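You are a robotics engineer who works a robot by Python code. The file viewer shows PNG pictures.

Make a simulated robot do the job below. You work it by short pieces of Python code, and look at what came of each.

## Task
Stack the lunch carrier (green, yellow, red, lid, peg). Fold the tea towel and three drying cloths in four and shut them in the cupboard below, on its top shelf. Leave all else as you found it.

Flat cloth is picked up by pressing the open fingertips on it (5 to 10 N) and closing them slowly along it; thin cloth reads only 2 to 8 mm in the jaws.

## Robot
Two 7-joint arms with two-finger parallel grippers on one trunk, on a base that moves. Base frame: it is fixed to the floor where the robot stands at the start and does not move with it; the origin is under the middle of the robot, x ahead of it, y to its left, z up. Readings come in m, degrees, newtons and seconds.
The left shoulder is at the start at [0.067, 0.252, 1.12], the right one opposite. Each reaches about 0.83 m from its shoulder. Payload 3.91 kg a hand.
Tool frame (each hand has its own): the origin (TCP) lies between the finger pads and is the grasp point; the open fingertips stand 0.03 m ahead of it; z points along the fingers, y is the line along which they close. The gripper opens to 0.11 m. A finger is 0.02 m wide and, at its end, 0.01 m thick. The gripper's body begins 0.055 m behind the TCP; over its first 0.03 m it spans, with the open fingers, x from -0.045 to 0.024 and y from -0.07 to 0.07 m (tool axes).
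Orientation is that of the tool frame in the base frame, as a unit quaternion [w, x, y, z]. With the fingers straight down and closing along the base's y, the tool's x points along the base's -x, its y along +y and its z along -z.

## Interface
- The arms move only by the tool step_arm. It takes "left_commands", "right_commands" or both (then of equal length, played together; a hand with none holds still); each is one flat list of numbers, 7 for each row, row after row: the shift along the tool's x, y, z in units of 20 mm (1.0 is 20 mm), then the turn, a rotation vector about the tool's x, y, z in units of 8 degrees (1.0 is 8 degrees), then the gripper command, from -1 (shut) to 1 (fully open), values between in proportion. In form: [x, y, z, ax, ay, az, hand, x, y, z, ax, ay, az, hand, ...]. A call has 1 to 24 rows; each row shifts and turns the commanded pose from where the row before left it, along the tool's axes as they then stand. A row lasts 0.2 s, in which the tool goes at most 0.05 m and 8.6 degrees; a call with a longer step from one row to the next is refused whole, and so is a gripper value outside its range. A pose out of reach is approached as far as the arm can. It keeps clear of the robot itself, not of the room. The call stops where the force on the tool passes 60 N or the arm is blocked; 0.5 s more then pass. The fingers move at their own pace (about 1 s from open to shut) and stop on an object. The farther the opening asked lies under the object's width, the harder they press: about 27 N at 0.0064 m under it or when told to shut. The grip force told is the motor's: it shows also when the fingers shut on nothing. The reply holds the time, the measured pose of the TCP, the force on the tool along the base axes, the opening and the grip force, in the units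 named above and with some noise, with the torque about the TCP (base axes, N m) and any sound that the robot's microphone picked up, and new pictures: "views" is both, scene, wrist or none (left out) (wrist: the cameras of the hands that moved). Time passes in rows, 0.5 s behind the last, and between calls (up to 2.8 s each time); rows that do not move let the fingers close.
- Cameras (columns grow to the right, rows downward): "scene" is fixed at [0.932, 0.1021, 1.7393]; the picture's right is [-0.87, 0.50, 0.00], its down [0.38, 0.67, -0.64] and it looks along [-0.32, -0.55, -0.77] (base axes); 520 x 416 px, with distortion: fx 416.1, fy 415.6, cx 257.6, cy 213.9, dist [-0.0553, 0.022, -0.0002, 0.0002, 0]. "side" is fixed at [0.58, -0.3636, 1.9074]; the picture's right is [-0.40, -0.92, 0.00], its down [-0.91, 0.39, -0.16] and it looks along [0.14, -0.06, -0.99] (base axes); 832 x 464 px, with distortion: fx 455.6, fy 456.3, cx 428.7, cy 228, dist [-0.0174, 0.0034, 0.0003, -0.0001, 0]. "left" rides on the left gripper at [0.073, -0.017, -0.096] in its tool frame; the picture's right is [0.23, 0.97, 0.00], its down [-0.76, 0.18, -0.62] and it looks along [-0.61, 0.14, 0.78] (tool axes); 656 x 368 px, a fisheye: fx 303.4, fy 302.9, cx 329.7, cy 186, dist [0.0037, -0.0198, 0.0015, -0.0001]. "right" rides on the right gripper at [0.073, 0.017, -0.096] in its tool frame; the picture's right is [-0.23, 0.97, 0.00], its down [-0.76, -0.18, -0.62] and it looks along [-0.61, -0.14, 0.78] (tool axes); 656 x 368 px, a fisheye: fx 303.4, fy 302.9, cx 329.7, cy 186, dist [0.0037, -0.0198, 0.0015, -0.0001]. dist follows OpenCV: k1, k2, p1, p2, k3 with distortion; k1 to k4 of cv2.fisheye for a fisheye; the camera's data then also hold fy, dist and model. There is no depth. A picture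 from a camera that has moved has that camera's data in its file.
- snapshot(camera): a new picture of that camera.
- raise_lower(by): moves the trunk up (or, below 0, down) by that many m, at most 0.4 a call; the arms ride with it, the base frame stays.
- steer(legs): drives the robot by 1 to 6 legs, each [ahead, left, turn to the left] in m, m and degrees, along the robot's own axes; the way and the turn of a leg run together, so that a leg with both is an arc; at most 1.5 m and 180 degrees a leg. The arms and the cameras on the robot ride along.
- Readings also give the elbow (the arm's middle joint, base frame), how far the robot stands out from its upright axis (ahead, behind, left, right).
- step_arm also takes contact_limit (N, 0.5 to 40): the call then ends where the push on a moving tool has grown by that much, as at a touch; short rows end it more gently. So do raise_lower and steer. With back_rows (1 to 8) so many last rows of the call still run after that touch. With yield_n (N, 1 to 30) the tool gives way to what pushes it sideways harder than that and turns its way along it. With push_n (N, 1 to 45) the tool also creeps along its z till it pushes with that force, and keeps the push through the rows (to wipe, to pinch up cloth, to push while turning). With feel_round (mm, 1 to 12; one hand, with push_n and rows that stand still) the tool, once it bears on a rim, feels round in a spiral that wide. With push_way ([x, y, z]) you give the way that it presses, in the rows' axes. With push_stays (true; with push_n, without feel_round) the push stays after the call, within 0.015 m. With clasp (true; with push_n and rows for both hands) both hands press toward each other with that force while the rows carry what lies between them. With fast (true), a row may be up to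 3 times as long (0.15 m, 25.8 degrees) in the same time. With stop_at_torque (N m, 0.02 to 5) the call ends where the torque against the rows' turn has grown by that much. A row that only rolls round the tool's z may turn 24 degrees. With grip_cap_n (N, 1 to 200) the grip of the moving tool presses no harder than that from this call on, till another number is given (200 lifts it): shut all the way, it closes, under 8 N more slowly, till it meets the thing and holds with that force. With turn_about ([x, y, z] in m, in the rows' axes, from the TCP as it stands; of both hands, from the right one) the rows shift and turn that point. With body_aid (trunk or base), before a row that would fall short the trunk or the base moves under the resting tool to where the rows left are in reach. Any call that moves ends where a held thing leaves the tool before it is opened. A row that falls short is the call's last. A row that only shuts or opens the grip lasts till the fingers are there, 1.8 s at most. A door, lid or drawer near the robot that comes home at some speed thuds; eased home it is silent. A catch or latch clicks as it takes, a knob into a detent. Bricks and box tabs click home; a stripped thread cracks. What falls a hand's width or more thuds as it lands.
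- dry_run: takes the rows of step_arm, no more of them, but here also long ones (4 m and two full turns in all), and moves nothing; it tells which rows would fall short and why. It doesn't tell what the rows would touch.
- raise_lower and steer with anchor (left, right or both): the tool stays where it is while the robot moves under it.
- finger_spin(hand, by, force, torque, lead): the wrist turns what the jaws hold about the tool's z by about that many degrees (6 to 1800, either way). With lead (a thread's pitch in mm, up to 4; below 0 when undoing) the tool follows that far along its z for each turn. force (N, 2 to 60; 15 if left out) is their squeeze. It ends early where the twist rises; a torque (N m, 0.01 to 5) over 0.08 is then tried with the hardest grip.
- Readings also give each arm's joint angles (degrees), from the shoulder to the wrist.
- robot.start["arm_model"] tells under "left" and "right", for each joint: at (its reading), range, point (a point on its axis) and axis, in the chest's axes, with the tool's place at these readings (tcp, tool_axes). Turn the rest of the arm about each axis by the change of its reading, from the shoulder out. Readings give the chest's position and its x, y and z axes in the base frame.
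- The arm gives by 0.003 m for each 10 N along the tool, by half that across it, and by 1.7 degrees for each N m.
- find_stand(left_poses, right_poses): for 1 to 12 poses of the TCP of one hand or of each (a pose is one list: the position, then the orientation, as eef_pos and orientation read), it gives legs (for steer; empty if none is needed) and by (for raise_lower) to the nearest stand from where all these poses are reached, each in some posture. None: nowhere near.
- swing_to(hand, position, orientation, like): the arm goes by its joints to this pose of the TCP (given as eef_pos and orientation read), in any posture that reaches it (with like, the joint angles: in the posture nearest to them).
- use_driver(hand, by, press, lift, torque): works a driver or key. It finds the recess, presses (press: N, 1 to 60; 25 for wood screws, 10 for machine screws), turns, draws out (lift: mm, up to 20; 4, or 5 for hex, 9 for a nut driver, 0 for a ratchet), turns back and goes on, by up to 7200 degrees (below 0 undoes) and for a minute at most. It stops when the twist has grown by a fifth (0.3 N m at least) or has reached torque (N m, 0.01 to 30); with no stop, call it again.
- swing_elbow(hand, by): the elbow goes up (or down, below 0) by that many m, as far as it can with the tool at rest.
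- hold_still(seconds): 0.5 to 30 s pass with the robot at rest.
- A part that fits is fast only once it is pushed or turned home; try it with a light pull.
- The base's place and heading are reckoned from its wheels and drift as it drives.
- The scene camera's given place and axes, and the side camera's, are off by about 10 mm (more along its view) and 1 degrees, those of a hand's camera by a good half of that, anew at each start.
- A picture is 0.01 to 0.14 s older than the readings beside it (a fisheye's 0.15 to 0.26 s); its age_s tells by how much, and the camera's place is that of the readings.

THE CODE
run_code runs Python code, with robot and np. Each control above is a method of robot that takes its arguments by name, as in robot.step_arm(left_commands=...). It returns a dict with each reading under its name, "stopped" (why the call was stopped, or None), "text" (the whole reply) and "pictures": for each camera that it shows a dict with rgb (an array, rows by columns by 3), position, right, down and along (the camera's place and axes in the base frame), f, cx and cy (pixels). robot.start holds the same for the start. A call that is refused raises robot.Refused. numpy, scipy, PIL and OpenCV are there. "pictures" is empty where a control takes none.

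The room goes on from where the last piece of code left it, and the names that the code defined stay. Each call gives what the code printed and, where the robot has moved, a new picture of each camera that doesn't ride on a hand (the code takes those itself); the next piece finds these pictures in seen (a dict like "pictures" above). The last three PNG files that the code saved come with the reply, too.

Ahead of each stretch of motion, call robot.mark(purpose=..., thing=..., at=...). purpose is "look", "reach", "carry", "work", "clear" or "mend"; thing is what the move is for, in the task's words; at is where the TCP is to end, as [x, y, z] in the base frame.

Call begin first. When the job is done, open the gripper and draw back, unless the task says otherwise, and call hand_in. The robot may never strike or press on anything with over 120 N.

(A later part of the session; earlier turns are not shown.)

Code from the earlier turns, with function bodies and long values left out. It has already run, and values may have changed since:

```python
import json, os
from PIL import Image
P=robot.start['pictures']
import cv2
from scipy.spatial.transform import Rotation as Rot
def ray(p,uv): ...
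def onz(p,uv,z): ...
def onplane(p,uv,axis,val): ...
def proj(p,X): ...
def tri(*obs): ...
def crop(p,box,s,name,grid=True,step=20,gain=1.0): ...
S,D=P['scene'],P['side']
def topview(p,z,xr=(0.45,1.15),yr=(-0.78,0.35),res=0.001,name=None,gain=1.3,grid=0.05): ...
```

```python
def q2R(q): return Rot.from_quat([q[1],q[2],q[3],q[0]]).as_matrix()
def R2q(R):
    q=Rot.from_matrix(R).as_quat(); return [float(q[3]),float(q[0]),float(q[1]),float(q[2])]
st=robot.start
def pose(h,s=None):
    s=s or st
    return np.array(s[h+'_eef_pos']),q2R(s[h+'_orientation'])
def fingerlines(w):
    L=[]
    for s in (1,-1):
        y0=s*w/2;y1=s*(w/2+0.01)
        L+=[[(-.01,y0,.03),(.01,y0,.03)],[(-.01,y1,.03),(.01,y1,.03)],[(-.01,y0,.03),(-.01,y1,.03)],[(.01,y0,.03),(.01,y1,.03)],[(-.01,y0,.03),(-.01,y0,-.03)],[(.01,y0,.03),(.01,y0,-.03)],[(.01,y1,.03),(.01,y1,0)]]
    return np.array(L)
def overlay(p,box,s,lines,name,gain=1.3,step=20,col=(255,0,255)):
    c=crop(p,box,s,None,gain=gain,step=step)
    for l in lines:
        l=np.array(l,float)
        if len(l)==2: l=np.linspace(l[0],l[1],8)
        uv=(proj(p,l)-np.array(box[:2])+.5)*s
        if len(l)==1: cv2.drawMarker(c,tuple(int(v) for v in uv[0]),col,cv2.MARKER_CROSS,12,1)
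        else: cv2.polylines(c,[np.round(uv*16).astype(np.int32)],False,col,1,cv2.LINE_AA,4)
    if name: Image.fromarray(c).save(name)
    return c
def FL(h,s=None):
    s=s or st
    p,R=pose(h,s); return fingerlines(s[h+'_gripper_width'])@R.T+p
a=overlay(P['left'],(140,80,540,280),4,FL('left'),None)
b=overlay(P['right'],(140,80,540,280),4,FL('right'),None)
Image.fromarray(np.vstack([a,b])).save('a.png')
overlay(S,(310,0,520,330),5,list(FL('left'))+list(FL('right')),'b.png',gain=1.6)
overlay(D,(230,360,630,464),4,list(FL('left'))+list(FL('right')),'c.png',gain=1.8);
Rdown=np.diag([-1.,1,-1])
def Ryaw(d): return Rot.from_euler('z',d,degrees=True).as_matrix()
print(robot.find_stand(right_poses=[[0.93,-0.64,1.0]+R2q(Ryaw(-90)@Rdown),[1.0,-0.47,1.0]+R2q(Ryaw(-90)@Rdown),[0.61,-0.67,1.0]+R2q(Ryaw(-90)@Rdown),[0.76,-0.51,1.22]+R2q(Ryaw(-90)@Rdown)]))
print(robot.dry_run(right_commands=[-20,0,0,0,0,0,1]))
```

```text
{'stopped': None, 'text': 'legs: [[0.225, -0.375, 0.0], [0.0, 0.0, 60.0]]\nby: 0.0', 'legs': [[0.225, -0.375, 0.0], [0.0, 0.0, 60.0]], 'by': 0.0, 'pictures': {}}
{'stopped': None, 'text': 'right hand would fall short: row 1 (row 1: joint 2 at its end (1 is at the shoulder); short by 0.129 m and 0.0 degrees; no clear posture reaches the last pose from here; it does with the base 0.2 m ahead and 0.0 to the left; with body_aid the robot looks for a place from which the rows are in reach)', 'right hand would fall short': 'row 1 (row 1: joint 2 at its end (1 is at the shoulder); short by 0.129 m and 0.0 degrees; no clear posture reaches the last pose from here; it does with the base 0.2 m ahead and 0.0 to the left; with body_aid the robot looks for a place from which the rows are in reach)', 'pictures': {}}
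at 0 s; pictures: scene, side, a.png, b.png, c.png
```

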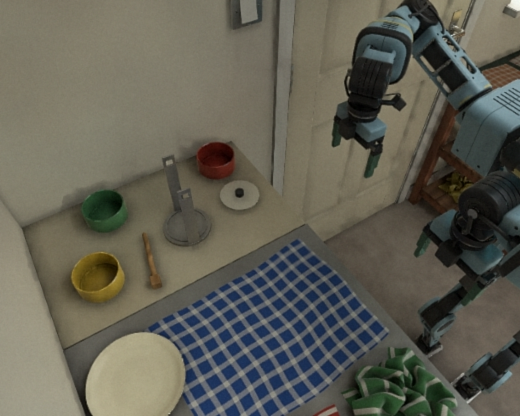

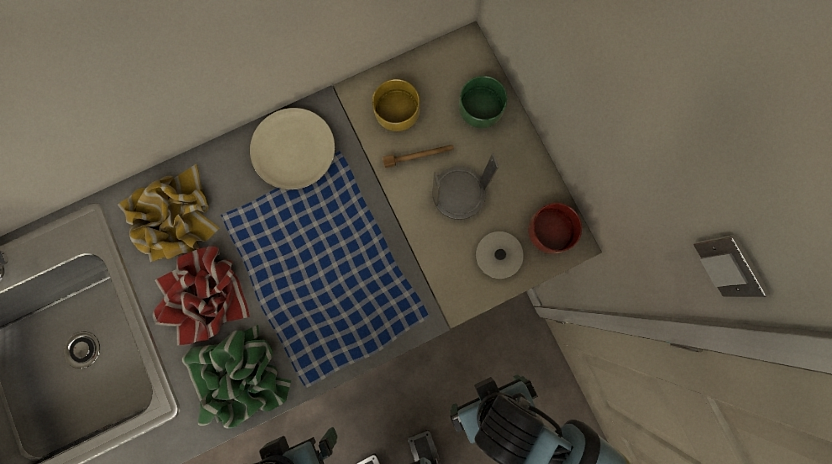

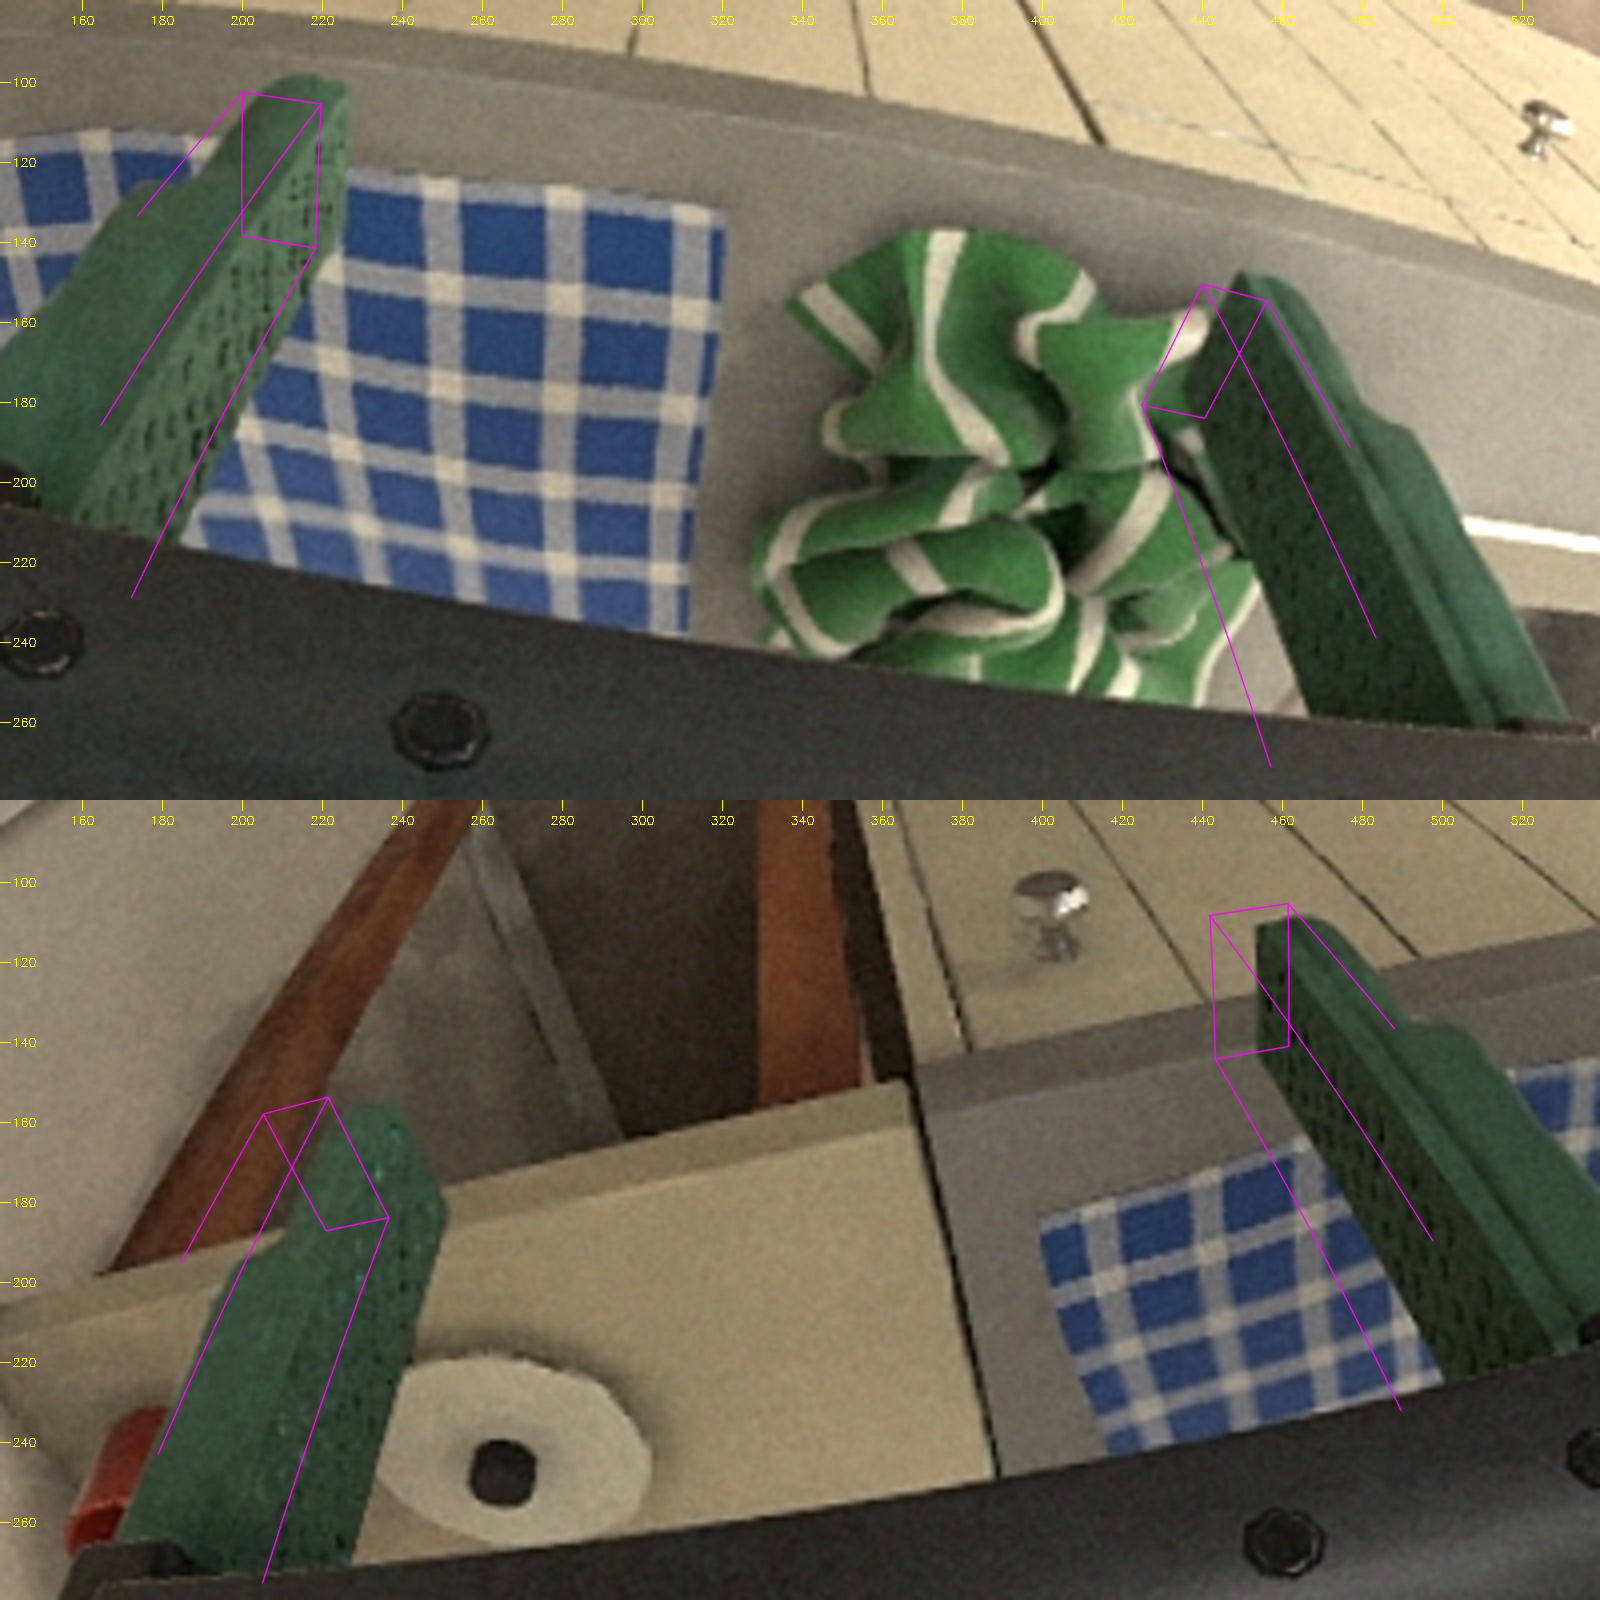

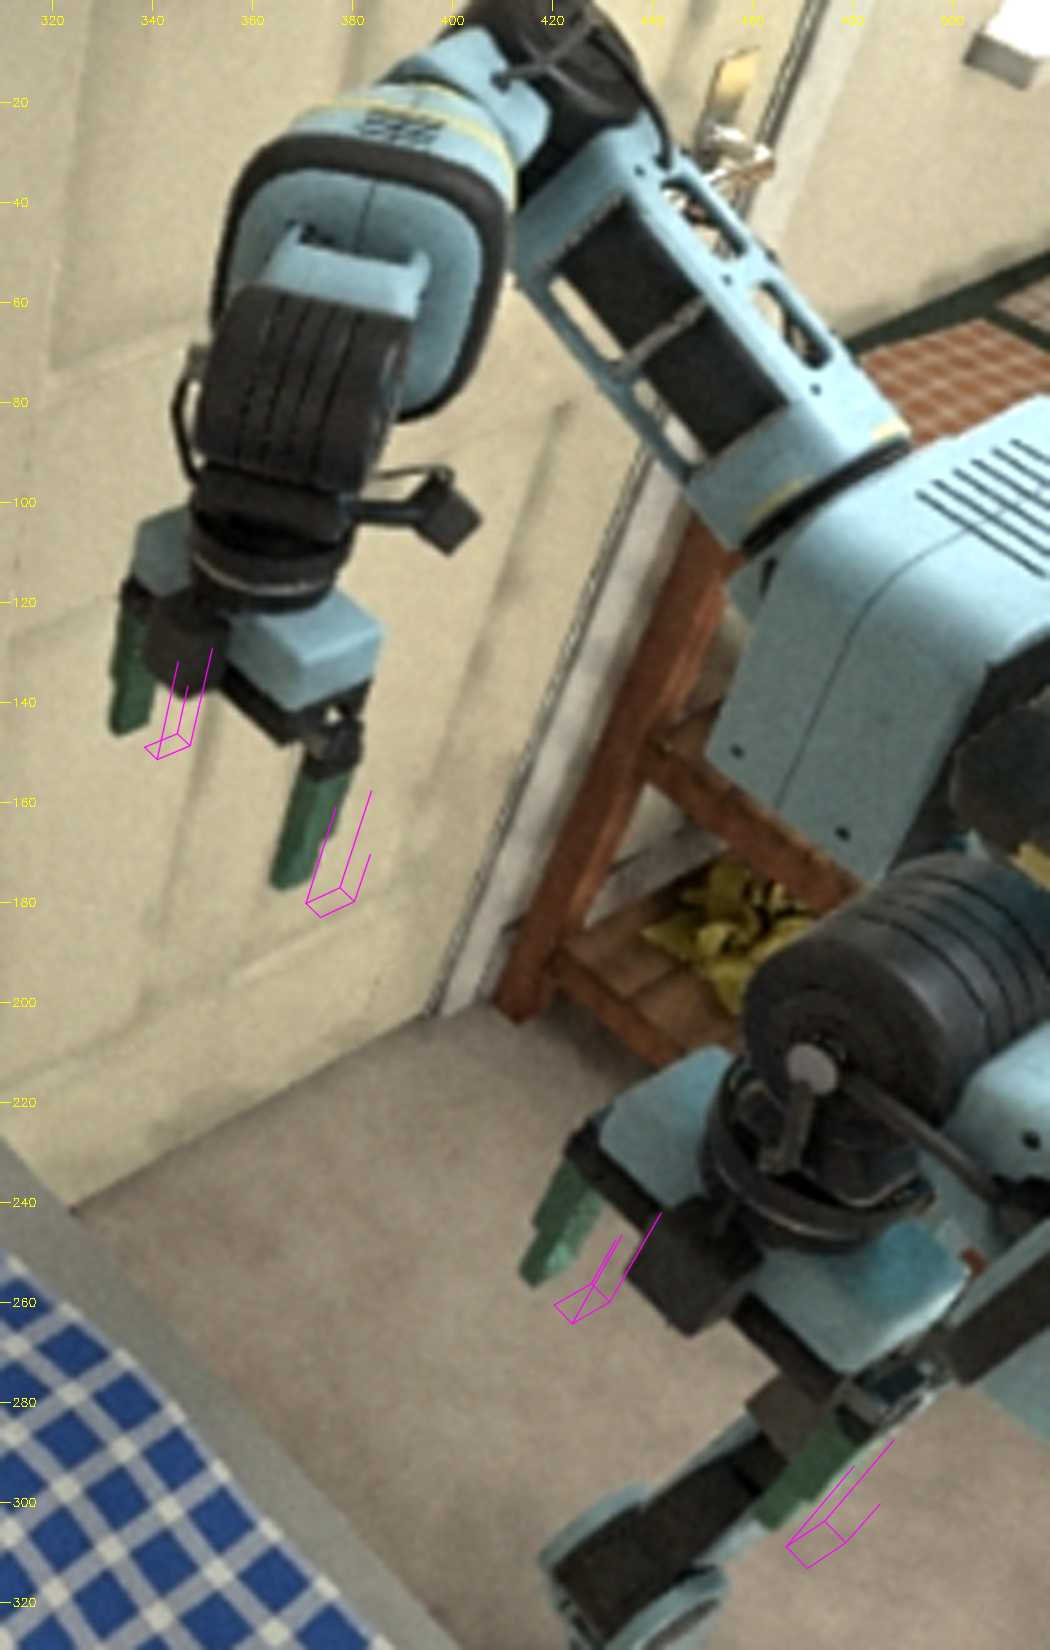

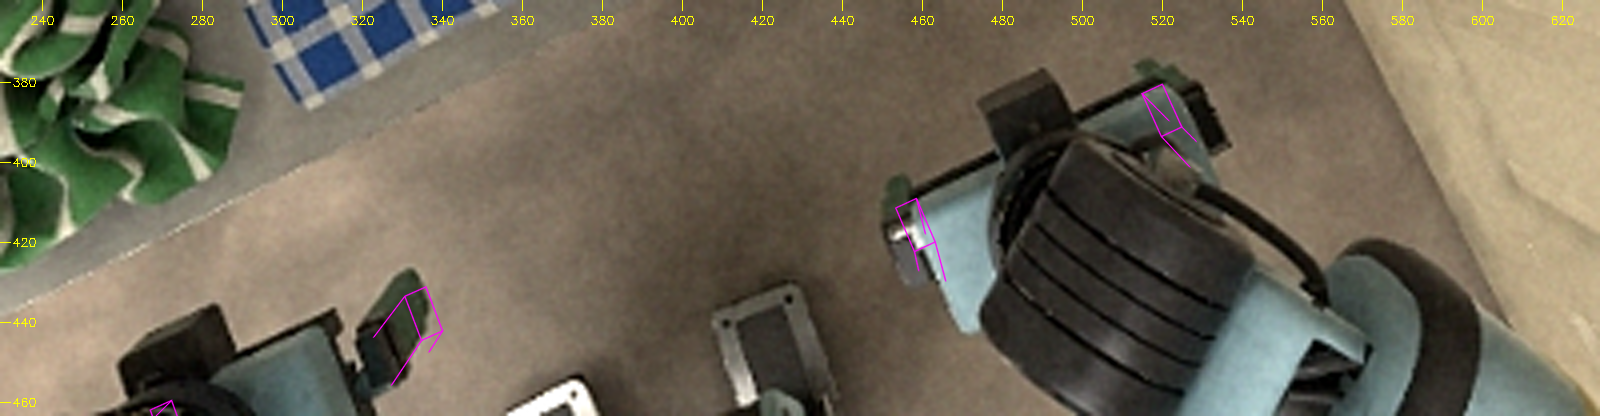

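```python
from scipy.optimize import least_squares
def corr(p,d):
    # d: 3 translation (camera axes), 3 rotvec (camera axes)
    R=np.array([p['right'],p['down'],p['along']]).T
    q=dict(p); q['position']=np.array(p['position'])+R@d[:3]
    R2=R@Rot.from_rotvec(d[3:]).as_matrix()
    q['right'],q['down'],q['along']=R2.T
    return q
xr=(0.48,0.98);yr=(-0.40,0.0);res=0.001
T={k:topview(P[k],0.936,xr,yr,res,None,1.0,0) for k in P}
Image.fromarray(np.hstack([T[k] for k in ('side','scene','left','right')])).save('a.png')
def cross(im):
    f=im.astype(float); g=(f[...,0]+f[...,1])/2
    r=cv2.GaussianBlur(g,(0,0),2.5)-cv2.GaussianBlur(g,(0,0),9)
    mx=cv2.dilate(r,np.ones((19,19)))
    ys,xs=np.nonzero((r==mx)&(r>0.45*np.percentile(r,99)))
    out=[]
    for y,x in zip(ys,xs):
        if 4<y<r.shape[0]-5 and 4<x<r.shape[1]-5:
            w=np.clip(r[y-4:y+5,x-4:x+5]-r[y,x]*0.6,0,None); yy,xx=np.mgrid[-4:5,-4:5]
            out.append((x+(w*xx).sum()/w.sum(),y+(w*yy).sum()/w.sum()))
    return np.array(out)
C={k:cross(T[k]) for k in T}
V=[]
for k in ('side','scene','left','right'):
    im=T[k].copy()
    for x,y in C[k]: cv2.drawMarker(im,(int(round(x)),int(round(y))),(255,0,0),cv2.MARKER_CROSS,5,1)
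    V.append(im)
Image.fromarray(np.hstack(V)).save('a.png')
```

```text
at 0 s; pictures: a.png
```

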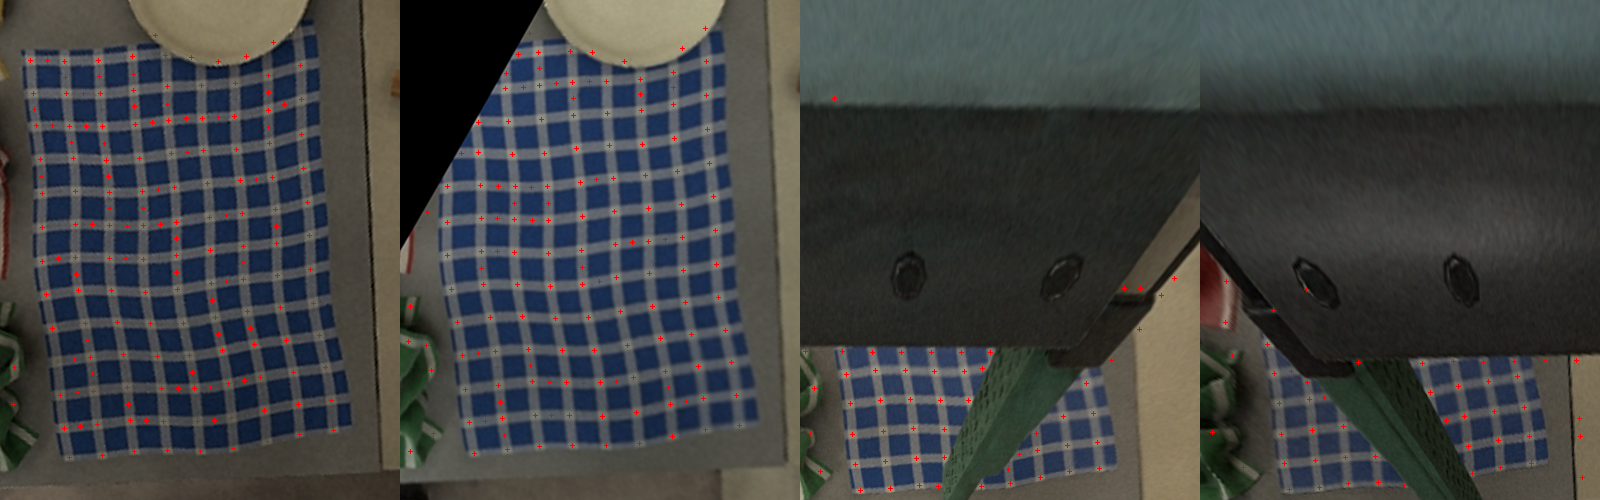

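```python
def cross(im):
    f=im.astype(float); g=(f[...,0]+f[...,1])/2
    r=cv2.GaussianBlur(g,(0,0),4)
    blue=cv2.GaussianBlur(((f[...,2]-f[...,0])>30).astype(np.float32),(0,0),9)
    mx=cv2.dilate(r,np.ones((27,27)))
    ys,xs=np.nonzero((r==mx)&(blue>0.3))
    out=[]
    for y,x in zip(ys,xs):
        if 12<y<r.shape[0]-13 and 12<x<r.shape[1]-13:
            if min((f[y+a,x+b,2]-f[y+a,x+b,0]) for a in(-12,12) for b in (-12,12))<15: continue
            dx=(r[y,x-1]-r[y,x+1])/(2*(r[y,x-1]-2*r[y,x]+r[y,x+1]));dy=(r[y-1,x]-r[y+1,x])/(2*(r[y-1,x]-2*r[y,x]+r[y+1,x]))
            out.append((x+dx,y+dy))
    return np.array(out)
C={k:cross(T[k]) for k in T}
def px2w(c): return np.array([xr[1]-c[1]*res,yr[1]-c[0]*res,0.936])
offs={'scene':(6,-5),'left':(-12,35),'right':(22,35)}
obsP=[]  # (cam, point id, uv)
pts=[px2w(c) for c in C['side']]
for i,c in enumerate(C['side']): obsP.append(('side',i,proj(D,px2w(c))))
for k in offs:
    n=0
    for c in C[k]:
        d=np.linalg.norm(C['side']+offs[k]-c,axis=1); i=d.argmin()
        if d[i]<11: obsP.append((k,i,proj(P[k],px2w(c)))); n+=1; 
        if k!='scene': print(k,c,c-C['side'][i])
    print(k,n,len(C[k]))
```

```text
Traceback (most recent call last):
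  File "code6", line 24, in <module>
    d=np.linalg.norm(C['side']+offs[k]-c,axis=1); i=d.argmin()
                     ~~~~~~~~~^~~~~~~~
ValueError: operands could not be broadcast together with shapes (0,) (2,)
at 0 s; pictures: none, as the robot has not moved
```

```python
def cross(im):
    f=im.astype(float); g=(f[...,0]+f[...,1])/2
    r=cv2.GaussianBlur(g,(0,0),4)
    mx=cv2.dilate(r,np.ones((27,27)))
    ys,xs=np.nonzero((r==mx))
    out=[]
    for y,x in zip(ys,xs):
        if 16<y<r.shape[0]-17 and 16<x<r.shape[1]-17:
            if min((f[y+a,x+b,2]-f[y+a,x+b,0]) for a in(-15,15) for b in (-15,15))<15: continue
            dx=(r[y,x-1]-r[y,x+1])/(2*(r[y,x-1]-2*r[y,x]+r[y,x+1]));dy=(r[y-1,x]-r[y+1,x])/(2*(r[y-1,x]-2*r[y,x]+r[y+1,x]))
            out.append((x+dx,y+dy))
    return np.array(out)
C={k:cross(T[k]) for k in T}
print({k:len(C[k]) for k in C})
obsP=[]
pts=[px2w(c) for c in C['side']]
for i,c in enumerate(C['side']): obsP.append(('side',i,proj(D,px2w(c))))
for k in offs:
    n=0
    for c in C[k]:
        d=np.linalg.norm(C['side']+offs[k]-c,axis=1); i=d.argmin()
        if d[i]<11: obsP.append((k,i,proj(P[k],px2w(c)))); n+=1; 
        if k!='scene': print(k,c,c-C['side'][i])
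    print(k,n,len(C[k]))
```

```text
{'scene': 80, 'right': 11, 'left': 12, 'side': 87}
scene 80 80
left [ 75.3014 370.1524] [-9.3619 46.8986]
left [104.6888 369.9777] [-12.2074  47.7778]
left [134.4612 370.9937] [-15.571   47.4635]
left [163.8502 370.6576] [-18.5427  48.2508]
left [110.095  398.7203] [-12.9412  44.4569]
left [ 80.1202 400.1028] [-10.1053  43.5275]
left [140.3098 399.8321] [-16.1423  44.0968]
left [113.0454 428.0877] [-13.8459  41.2392]
left [ 82.737  430.5357] [-10.6295  40.1604]
left [266.7648 445.1224] [ 2.6391 35.2598]
left [115.582  458.3333] [-14.4742  37.9067]
left [ 85.4328 461.1616] [-11.4901  37.2309]
left 7 12
right [34.7112 20.1184] [-31.1519 -72.8819]
right [59.7571 26.6898] [ -6.106  -66.3105]
right [127.4153  28.1954] [ 27.3886 -64.8373]
right [287.583  381.2853] [33.8598 37.2627]
right [258.1891 385.5519] [36.5205 35.312 ]
right [293.7356 410.6967] [33.4817 34.1937]
right [264.2233 415.463 ] [36.6381 32.0575]
right [111.9156 429.5153] [18.5491 39.1401]
right [298.1522 440.2717] [34.0265 30.409 ]
right [145.0992 456.9455] [15.043 36.519]
right [114.9175 460.4457] [17.9947 36.515 ]
right 3 11
at 0 s; pictures: none, as the robot has not moved
```

```python
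def sim(a0,a1,b0,b1):
    A0,A1,B0,B1=[complex(*v) for v in (a0,a1,b0,b1)]
    s=(B1-B0)/(A1-A0)
    return lambda c:np.array([(B0+s*(complex(*c)-A0)).real,(B0+s*(complex(*c)-A0)).imag])
maps={'left':sim((50,498),(317,468),(62,461),(352,428)),'right':sim((83,493),(347,463),(62,461),(352,428))}
obsP=[o for o in obsP if o[0] in('side','scene')]
for k in maps:
    for c in C[k]:
        d=np.linalg.norm(C['side']-maps[k](c),axis=1); i=d.argmin()
        print(k,c,d[i])
        if d[i]<9: obsP.append((k,i,proj(P[k],px2w(c))))
# other counter points
extra=[('seam near',{'scene':(305.3,223.7),'side':(449.8,328.2),'right':(367.5,158.5),'left':(71,85)}),
 ('seam far',{'scene':(63.7,349.3),'side':(333.3,85.8)}),('far corner',{'scene':(22.3,227.3),'side':(475.8,20.8)}),
 ('near corner',{'scene':(231,140.5),'side':(601.3,251.8),'right':(130.5,218)})]
for n,o in extra:
    pts.append(onz(D,o['side'],0.936))
    for k,uv in o.items(): obsP.append((k,len(pts)-1,np.array(uv,float)))
fing=[('left','left',(0,-.055,.03),(226.3,117.5),1.),('left','left',(0,.055,.03),(442.3,160.3),1.),
      ('right','right',(0,-.055,.03),(245,168.5),1.),('right','right',(0,.055,.03),(453.5,127),1.),
      ('scene','right',(0,-.06,.03),(335.5,144),1.),('scene','right',(0,.06,.03),(368,175),1.),
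      ('scene','left',(0,-.06,.03),(418.5,253.5),1.),('scene','left',(0,.06,.03),(465,302),1.5),
      ('side','left',(-.01,-.06,.03),(330,427.5),1.),('side','right',(-.01,.06,.03),(453.5,404),1.),('side','right',(-.01,-.06,.03),(515.5,375.5),1.)]
cams=['scene','side','left','right']
def unpack(x):
    d={k:x[6*i:6*i+6] for i,k in enumerate(cams)}
    te={'left':x[24:27],'right':x[27:30]}
    return d,te,x[30],x[31:].reshape(-1,2)
def resid(x,verbose=False):
    d,te,z0,XY=unpack(x); r=[]
    cp={k:corr(P[k],d[k]) for k in cams}
    for h in te: cp[h]['position']=cp[h]['position']+te[h]
    for k in cams:
        o=[o for o in obsP if o[0]==k]
        X=np.array([[*XY[i],z0+(0.002 if i<len(C['side']) else 0)] for _,i,_ in o]); 
        e=(proj(cp[k],X)-np.array([u for _,_,u in o]))/(0.4 if k in('scene','side') else 0.8)
        r+=list(e.ravel())
        if verbose: print(k,len(o),np.sqrt((e**2).mean()),e[-4:].ravel())
    for k,h,xt,uv,s in fing:
        p,R=pose(h); e=(proj(cp[k],p+te[h]+R@np.array(xt))-uv)/s; r+=list(e)
        if verbose: print(k,h,e)
    for k in cams:
        sc=(0.008,0.008,0.012,.012,.012,.012) if k in('scene','side') else (.004,.004,.005,.007,.007,.007)
        r+=list(d[k]/sc)
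    for h in te: r+=list(te[h]/0.0025)
    return np.array(r)
x0=np.concatenate([np.zeros(30),[0.93],np.array(pts)[:,:2].ravel()])
sol=least_squares(resid,x0,loss='soft_l1',f_scale=2,x_scale=0.01)
resid(sol.x,True); dC,te,z0,XY=unpack(sol.x)
print(z0,te); 
for k in dC: print(k,dC[k][:3],np.degrees(dC[k][3:]))
print(XY[-4:])
```

```text
left [ 75.3014 370.1524] 4.772456860989673
left [104.6888 369.9777] 4.330959660517435
left [134.4612 370.9937] 3.5796573143080055
left [163.8502 370.6576] 3.0896576863726866
left [110.095  398.7203] 4.2669135842721095
left [ 80.1202 400.1028] 4.769298199715817
left [140.3098 399.8321] 3.81570849933702
left [113.0454 428.0877] 3.9685812938976603
left [ 82.737  430.5357] 4.910148530771039
left [266.7648 445.1224] 0.5106847351193589
left [115.582  458.3333] 4.077045456033527
left [ 85.4328 461.1616] 4.620809260872182
right [34.7112 20.1184] 161.82148728615184
right [59.7571 26.6898] 147.22072889206052
right [127.4153  28.1954] 141.5130486997832
right [287.583  381.2853] 1.6654123813938828
right [258.1891 385.5519] 1.2932537975491347
right [293.7356 410.6967] 1.2525446553187014
right [264.2233 415.463 ] 1.0742765027531156
right [111.9156 429.5153] 0.9626815449957352
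right [298.1522 440.2717] 1.2085222043982242
right [145.0992 456.9455] 0.9692340730877398
right [114.9175 460.4457] 1.3096342274012878
scene 84 0.1782823940652415 [ 0.7808 -1.2616  0.2882 -0.7537 -0.5397 -0.21   -0.361   0.1412]
side 91 0.1419381395417721 [ 0.3104  0.7406 -0.9084 -0.4667 -0.0381  0.5365 -0.131  -0.228 ]
left 13 0.35275479099332874 [-0.114  -0.277  -0.0141 -0.2547  0.0272 -0.249  -1.2293  0.9125]
right 10 0.5415419845490895 [-0.0018  0.0188 -0.0016  0.0633  1.2685  1.6271 -0.1105 -1.1378]
left left [ 0.4711 -0.8815]
left left [-0.7975  0.9332]
right right [-0.4805  0.5862]
right right [ 0.0291 -0.5183]
scene right [ 0.0742 -0.1832]
scene right [-0.0308 -0.2973]
scene left [ 0.0488 -0.0735]
scene left [ 0.2173 -0.4392]
side left [-0.1913  0.1823]
side right [-0.3697  0.1688]
side right [-1.0928 -0.1746]
0.9063604136532197 {'left': array([0.0006, 0.0001, 0.0026]), 'right': array([ 0.0002, -0.0006, -0.0017])}
scene [0.0136 0.0074 0.003 ] [-0.2232  0.1645  0.309 ]
side [0.0036 0.0006 0.0037] [-0.6363  0.2503  0.3295]
left [-0.0031  0.0027  0.0018] [-0.0238 -0.4784 -0.3789]
right [-0.0075  0.0012 -0.0034] [ 0.2311 -0.0589  0.5104]
[[ 0.4951 -0.3836]
 [ 1.108  -0.3612]
 [ 1.1228 -0.7338]
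 [ 0.5107 -0.7565]]
at 0 s; pictures: none, as the robot has not moved
```

```python
S=corr(P['scene'],dC['scene']);D=corr(P['side'],dC['side'])
def cs(x,y): return np.array([60+x/6-.5,130+y/6-.5])
def cd(x,y): return np.array([360+x/5-.5,60+y/5-.5])
for n,a,b in [('up far top +x',(614,170),(661,473)),('up far top -x',(682,148),(692,540)),('up near top +x',(702,372),(375,558)),('up near top -x',(779,349),(398,637)),('far hole',(656,192),(668,515)),('knob top',(1077,367),(703,971)),('peg tip',(503,620),(466,436))]:
    print(n,tri((S,cs(*a)),(D,cd(*b))))
def circ(c,r,n=48):
    t=np.linspace(0,2*np.pi,n+1); return np.stack([c[0]+r*np.cos(t),c[1]+r*np.sin(t),np.full(n+1,c[2])],1)
def fitcirc(obs,x0,fixz=None,fixr=None):
    def f(x):
        z=x[2] if fixz is None else fixz; rr=x[3] if fixr is None else fixr
        r=[]
        for p,uv in obs:
            Q=onz(p,np.array(uv),z); r+=list((np.hypot(Q[:,0]-x[0],Q[:,1]-x[1])-rr)*1000)
        return r
    s=least_squares(f,x0); return s.x,np.std(s.fun)
rims={'yellow':([(68,880),(110,790),(240,731),(325,760),(358,830),(320,915),(180,978),(100,950)],[(62,205),(100,125),(180,94),(265,130),(298,205),(265,283),(180,321),(97,285)]),
'green':([(131,470),(180,392),(280,359),(355,378),(385,430),(340,510),(225,552),(160,530)],[(500,195),(535,113),(620,78),(705,115),(736,195),(700,272),(618,304),(535,272)]),
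'red':([(821,155),(860,92),(940,71),(1015,92),(1047,145),(1005,200),(920,222),(850,202)],[(868,835),(902,750),(985,715),(1075,750),(1109,835),(1075,920),(990,955),(903,920)]),
'lid':([(958,395),(1000,325),(1085,301),(1165,325),(1196,390),(1155,455),(1070,480),(990,455)],[(580,975),(615,890),(700,855),(783,890),(819,975),(783,1060),(700,1095),(615,1060)]),
'base':([(619,600),(680,500),(870,495),(908,565),(860,660),(750,692),(660,665)],[(362,665),(495,798),(590,765),(626,670),(400,760),(495,535)])}
G={}
for k,(a,b) in rims.items():
    c=onz(D,np.mean([cd(*v) for v in b],0),0.95)
    G[k],e=fitcirc([(S,[cs(*v) for v in a]),(D,[cd(*v) for v in b])],[c[0],c[1],0.95,0.05]); print(k,G[k],e)
L=[circ(g,g[3]) for g in G.values()]+[circ([G[k][0],G[k][1],z0+.005],G[k][3]) for k in ('yellow','green','red')]
overlay(D,(360,60,610,300),5,L,'b.png',gain=1.5);overlay(S,(60,130,280,310),6,L,'c.png',gain=1.4);
```

```text
up far top +x (array([ 0.7655, -0.5786,  1.1001]), [0.0007, 0.0007])
up far top -x (array([ 0.7385, -0.5788,  1.0982]), [0.0008, 0.0008])
up near top +x (array([ 0.7777, -0.4694,  1.1   ]), [0.0001, 0.0001])
up near top -x (array([ 0.749 , -0.466 ,  1.0988]), [0.0014, 0.0014])
far hole (array([ 0.7528, -0.578 ,  1.0836]), [0.0001, 0.0001])
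knob top (array([ 0.5966, -0.5459,  0.9302]), [0.0001, 0.0001])
peg tip (array([ 0.8597, -0.5541,  0.914 ]), [0.0007, 0.0007])
yellow [ 0.9926 -0.4737  0.9573  0.0519] 0.5427857643580913
green [ 0.9216 -0.6527  0.9575  0.052 ] 0.68663315022256
red [ 0.5996 -0.675   0.9597  0.0509] 0.6667882275037535
lid [ 0.5964 -0.5465  0.9161  0.0524] 0.5820979451152081
base [ 0.7573 -0.522   0.9123  0.0594] 0.8679805171113982
at 0 s; pictures: b.png, c.png
```

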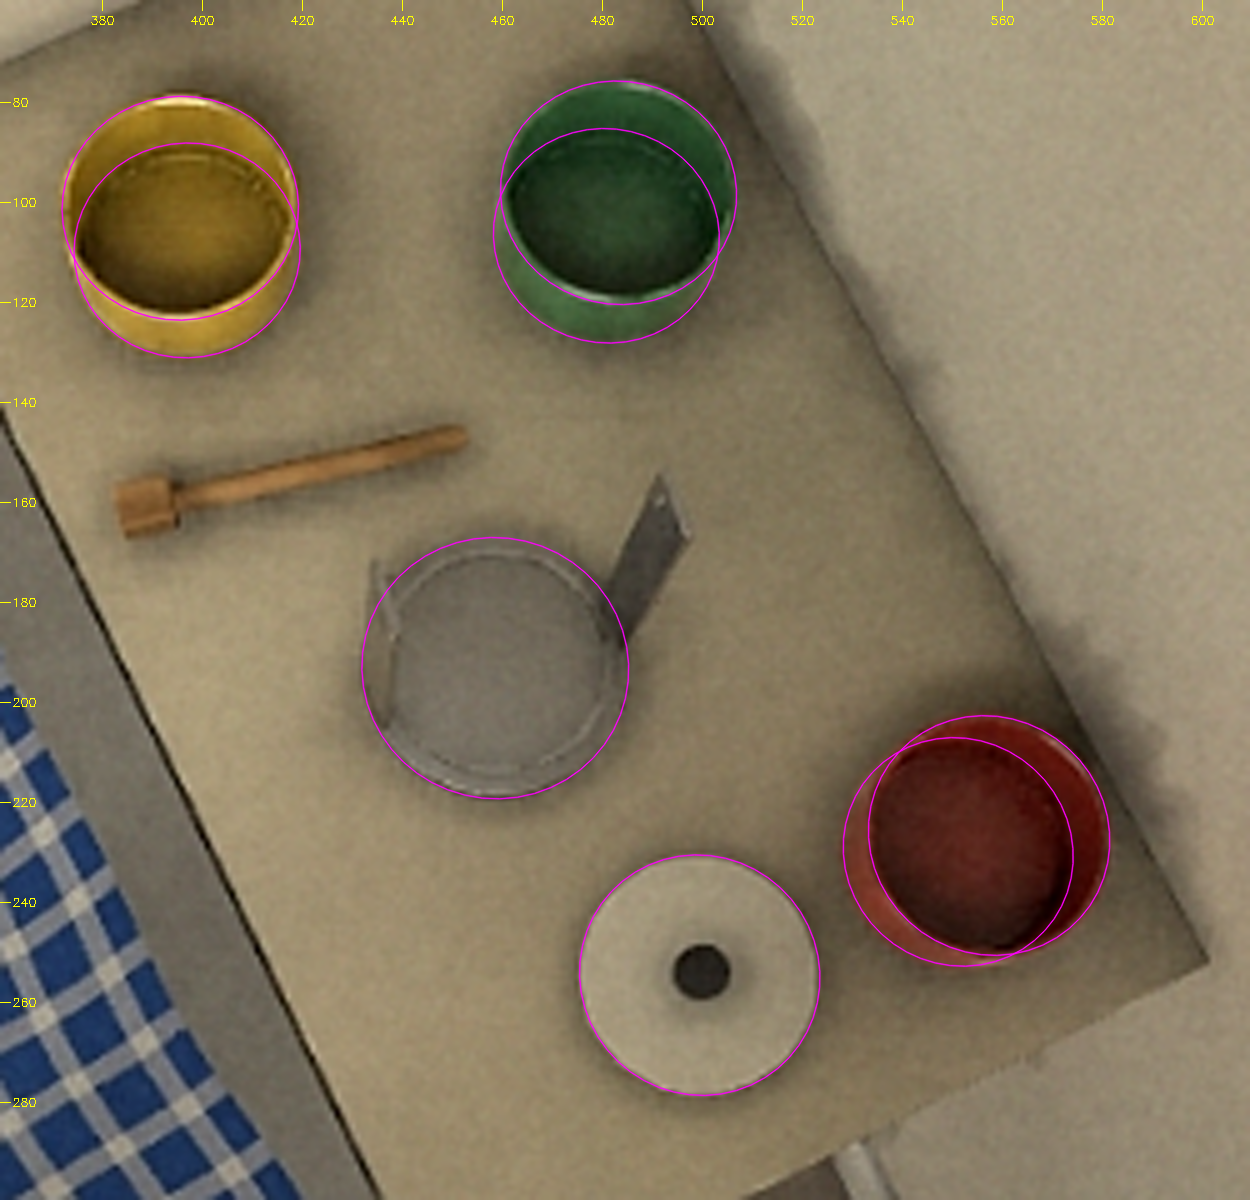

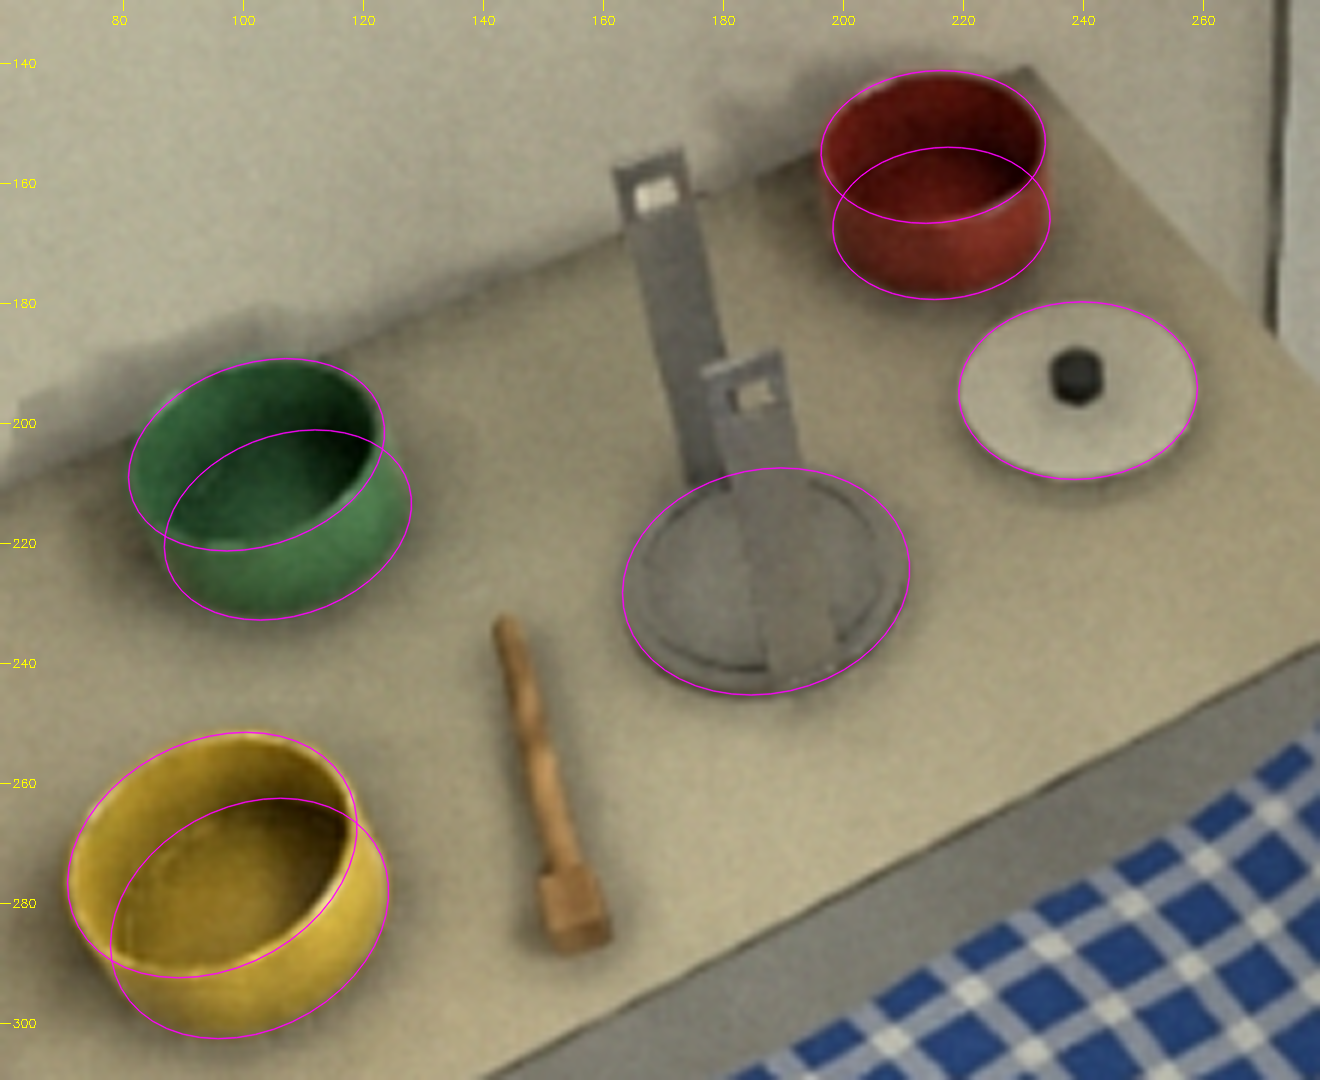

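```python
AM=robot.start['arm_model']
def fk(h,q,chest=None,full=False):
    m=AM[h]; R=np.eye(3); t=np.zeros(3); pts=[]; axs=[]
    for i in range(7):
        a=np.array(m['axis'][i]); a=a/np.linalg.norm(a); p=np.array(m['point'][i])
        pts.append(R@p+t); axs.append(R@a)
        Ri=Rot.from_rotvec(a*np.radians(q[i]-m['at'][i])).as_matrix()
        t=R@(p-Ri@p)+t; R=R@Ri
    p=R@np.array(m['tcp'])+t; Rt=R@np.array(m['tool_axes']).T
    pts=np.array(pts); axs=np.array(axs)
    if chest is not None:
        cp,cR=chest; p=cR@p+cp; Rt=cR@Rt; pts=pts@cR.T+cp; axs=axs@cR.T
    return (p,Rt,pts,axs) if full else (p,Rt)
def chest_of(s): return np.array(s['chest position']),np.array(s['chest axes']).T
for h in AM: print(fk(h,st[h+'_joint angles'],chest_of(st),True)[:3])
def ik(h,p,R,q0,chest,w0=0.02,iters=80,elbow=None):
    rng=np.array(AM[h]['range']); q=np.array(q0,float); mid=rng.mean(1); half=(rng[:,1]-rng[:,0])/2
    for it in range(iters):
        pp,RR,pts,axs=fk(h,q,chest,True)
        e=np.concatenate([p-pp,0.3*Rot.from_matrix(R@RR.T).as_rotvec()])
        J=np.vstack([np.cross(axs,pp-pts).T,0.3*axs.T])
        free=np.ones(7)
        for k in range(2):
            Jf=J*free; Jp=Jf.T@np.linalg.inv(Jf@Jf.T+1e-4*np.eye(6))
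            g=-w0*((q-mid)/half)**5*free
            dq=Jp@e+(np.eye(7)-Jp@Jf)@g
            qn=q+np.degrees(np.clip(dq,-.2,.2))
            bad=(qn<rng[:,0])|(qn>rng[:,1])
            if not bad.any(): break
            free=free*(~bad)
        q=np.clip(qn,rng[:,0],rng[:,1])
        if np.linalg.norm(e)<2e-4 and it>3: break
    pp,RR,pts,axs=fk(h,q,chest,True)
    return q,np.linalg.norm(p-pp),np.degrees(np.linalg.norm(Rot.from_matrix(R@RR.T).as_rotvec())),pts
PL=corr(P['left'],dC['left']);PR=corr(P['right'],dC['right'])
print('foot',onz(D,(409,437),0.02),onz(D,(428,430),0.02),onz(D,(375,455),0.02))
print('knob',tri((PL,(164,62)),(PR,(402,104))), tri((PL,(166,72)),(PR,(403.5,116))))
print('door bottom',onz(PR,(352,44),0.05),onz(PR,(473,24),0.05),onz(PL,(369,38),0.05), onz(PL,(244,19),0.05))
print('door hinge gap',tri((PL,(415,115)),(PR,(607,98))),tri((PL,(369,38)),(PR,(473,24))))
print('door free edge',tri((PL,(238,19)),(PR,(352,44))))
crop(P['right'],(300,0,656,170),4,'a.png',gain=1.4);crop(P['left'],(80,0,480,150),4,'b.png');
```

```text
(array([ 0.4273, -0.0578,  1.0894]), array([[-1.    ,  0.003 , -0.0042],
       [ 0.003 ,  1.    ,  0.0013],
       [ 0.0042,  0.0013, -1.    ]]), array([[ 0.0672,  0.1819,  1.1202],
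       [ 0.0672,  0.2519,  1.1202],
       [ 0.1612,  0.2583,  1.1531],
       [ 0.3816,  0.2436,  1.2332],
       [ 0.4157,  0.149 ,  1.2546],
       [ 0.4282, -0.058 ,  1.2795],
       [ 0.428 , -0.058 ,  1.2244]]))
(array([ 0.3765, -0.392 ,  1.0961]), array([[-0.9999, -0.005 ,  0.0039],
       [-0.005 ,  1.    , -0.0071],
       [-0.0038, -0.0072, -1.    ]]), array([[ 0.0672, -0.1821,  1.1202],
       [ 0.0672, -0.2521,  1.1202],
       [ 0.0718, -0.3425,  1.1624],
       [ 0.1112, -0.5486,  1.268 ],
       [ 0.2061, -0.5125,  1.2838],
       [ 0.3758, -0.3907,  1.2861],
       [ 0.376 , -0.391 ,  1.2311]]))
foot [ 0.1054 -0.0804  0.02  ] [ 0.0992 -0.1592  0.02  ] [0.0978 0.0677 0.02  ]
knob (array([ 0.5083, -0.3131,  0.7525]), [0.0016, 0.0016]) (array([ 0.5294, -0.3123,  0.7486]), [0.001, 0.001])
door bottom [ 0.5489 -0.3557  0.05  ] [0.5344 0.1323 0.05  ] [0.5266 0.1008 0.05  ] [ 0.5448 -0.3657  0.05  ]
door hinge gap (array([0.4985, 0.0656, 0.828 ]), [0.0052, 0.0052]) (array([0.5113, 0.0836, 0.1586]), [0.0008, 0.0008])
door free edge (array([ 0.5273, -0.3586,  0.1588]), [0.0021, 0.0021])
at 0 s; pictures: a.png, b.png
```

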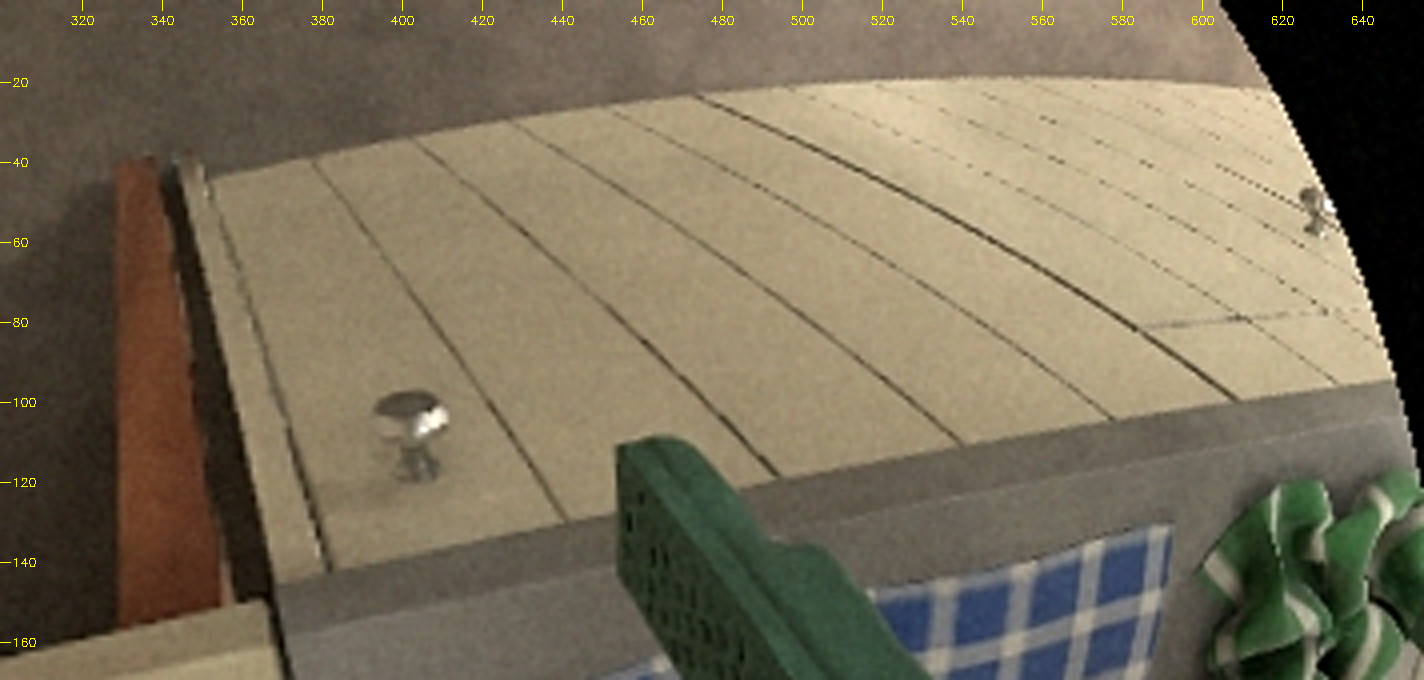

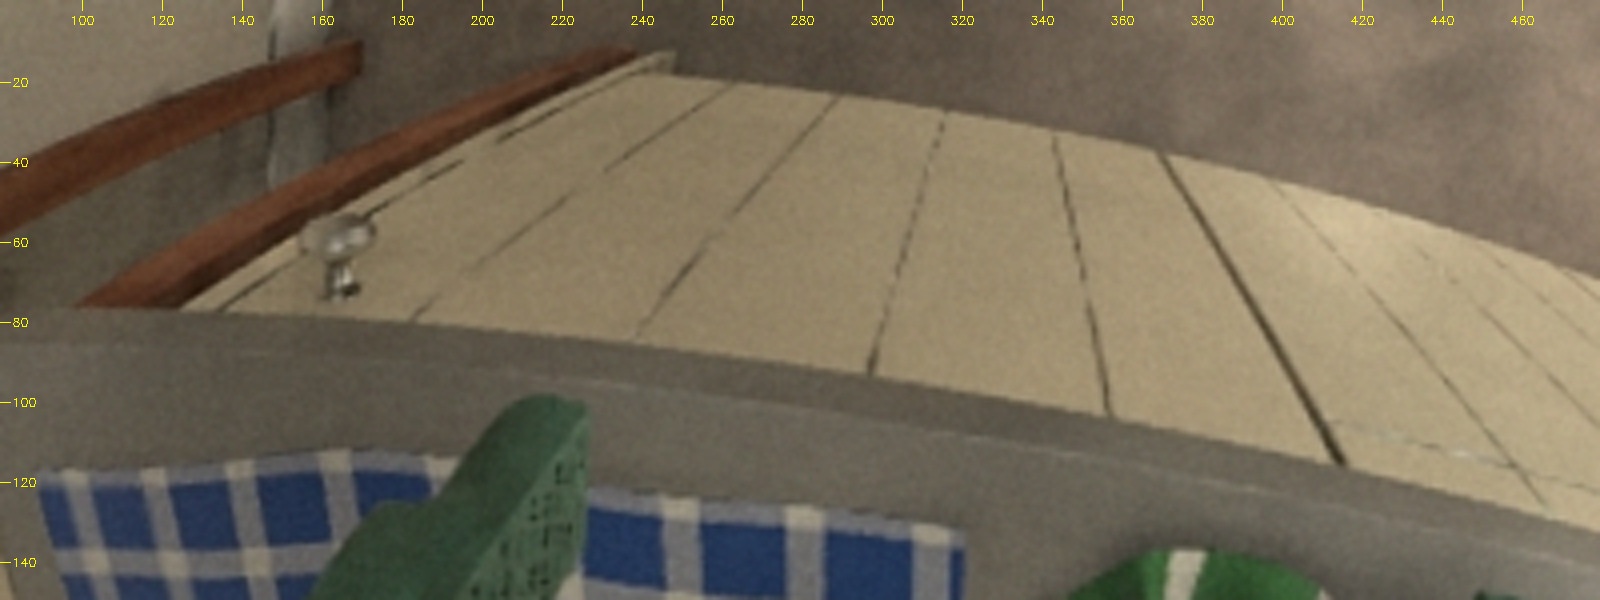

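```python
print('knee',onplane(S,(418,312),1,-0.12),onplane(S,(418,312),1,-0.17),'chest',onplane(S,(451,150),1,-0.16),onplane(S,(455,116),1,-0.16))
LOG=[]
def upd(r,show=True):
    global st
    st={**st,**{k:v for k,v in r.items() if k!='pictures'}}
    LOG.append({k:v for k,v in r.items() if k!='pictures'})
    if show: print(r['text'])
    return r
robot.mark(purpose='reach',thing='green bowl',at=[0.88,-0.63,0.962])
r=upd(robot.raise_lower(by=0.11))
```

```text
knee [ 0.2412 -0.12    0.6073] [ 0.0946 -0.17    0.3651] chest [ 0.407  -0.16    1.2875] [ 0.4384 -0.16    1.3666]
clock: 1.9
left_eef_pos: [0.4288, -0.0578, 1.1971]
left_orientation: [-0.004, 0.001, 1.0, 0.0]
left_ft_force: [0.7, 0.1, 0.2]
left_torque: [-0.02, 0.08, 0.0]
left_gripper_width: 0.11
left_finger_force: 0.1
left_joint angles: [105.5, -0.9, -68.5, 78.7, 89.8, -111.8, 80.2]
left_elbow: [0.3509, 0.2191, 1.2739]
right_eef_pos: [0.3777, -0.3922, 1.2043]
right_orientation: [0.001, -0.004, 1.0, -0.003]
right_ft_force: [-0.1, -0.5, 0.2]
right_torque: [0.07, -0.01, 0.0]
right_gripper_width: 0.11
right_finger_force: 0.0
right_joint angles: [-3.1, 124.3, 21.5, 111.2, 121.8, -81.5, 29.4]
right_elbow: [0.098, -0.5209, 1.4251]
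trunk travel left (down, up): [-0.494, 0.02]
robot x, y, heading: [0.0015, 0.0006, 0.1]
stands out: [0.48, 0.28, 0.31, 0.6]
chest position: [0.0014, -0.0003, 1.2463]
chest axes: [[0.9782, 0.0002, -0.2078], [-0.0001, 1.0, 0.0003], [0.2078, -0.0003, 0.9782]]
at 2 s; pictures: scene, side
```

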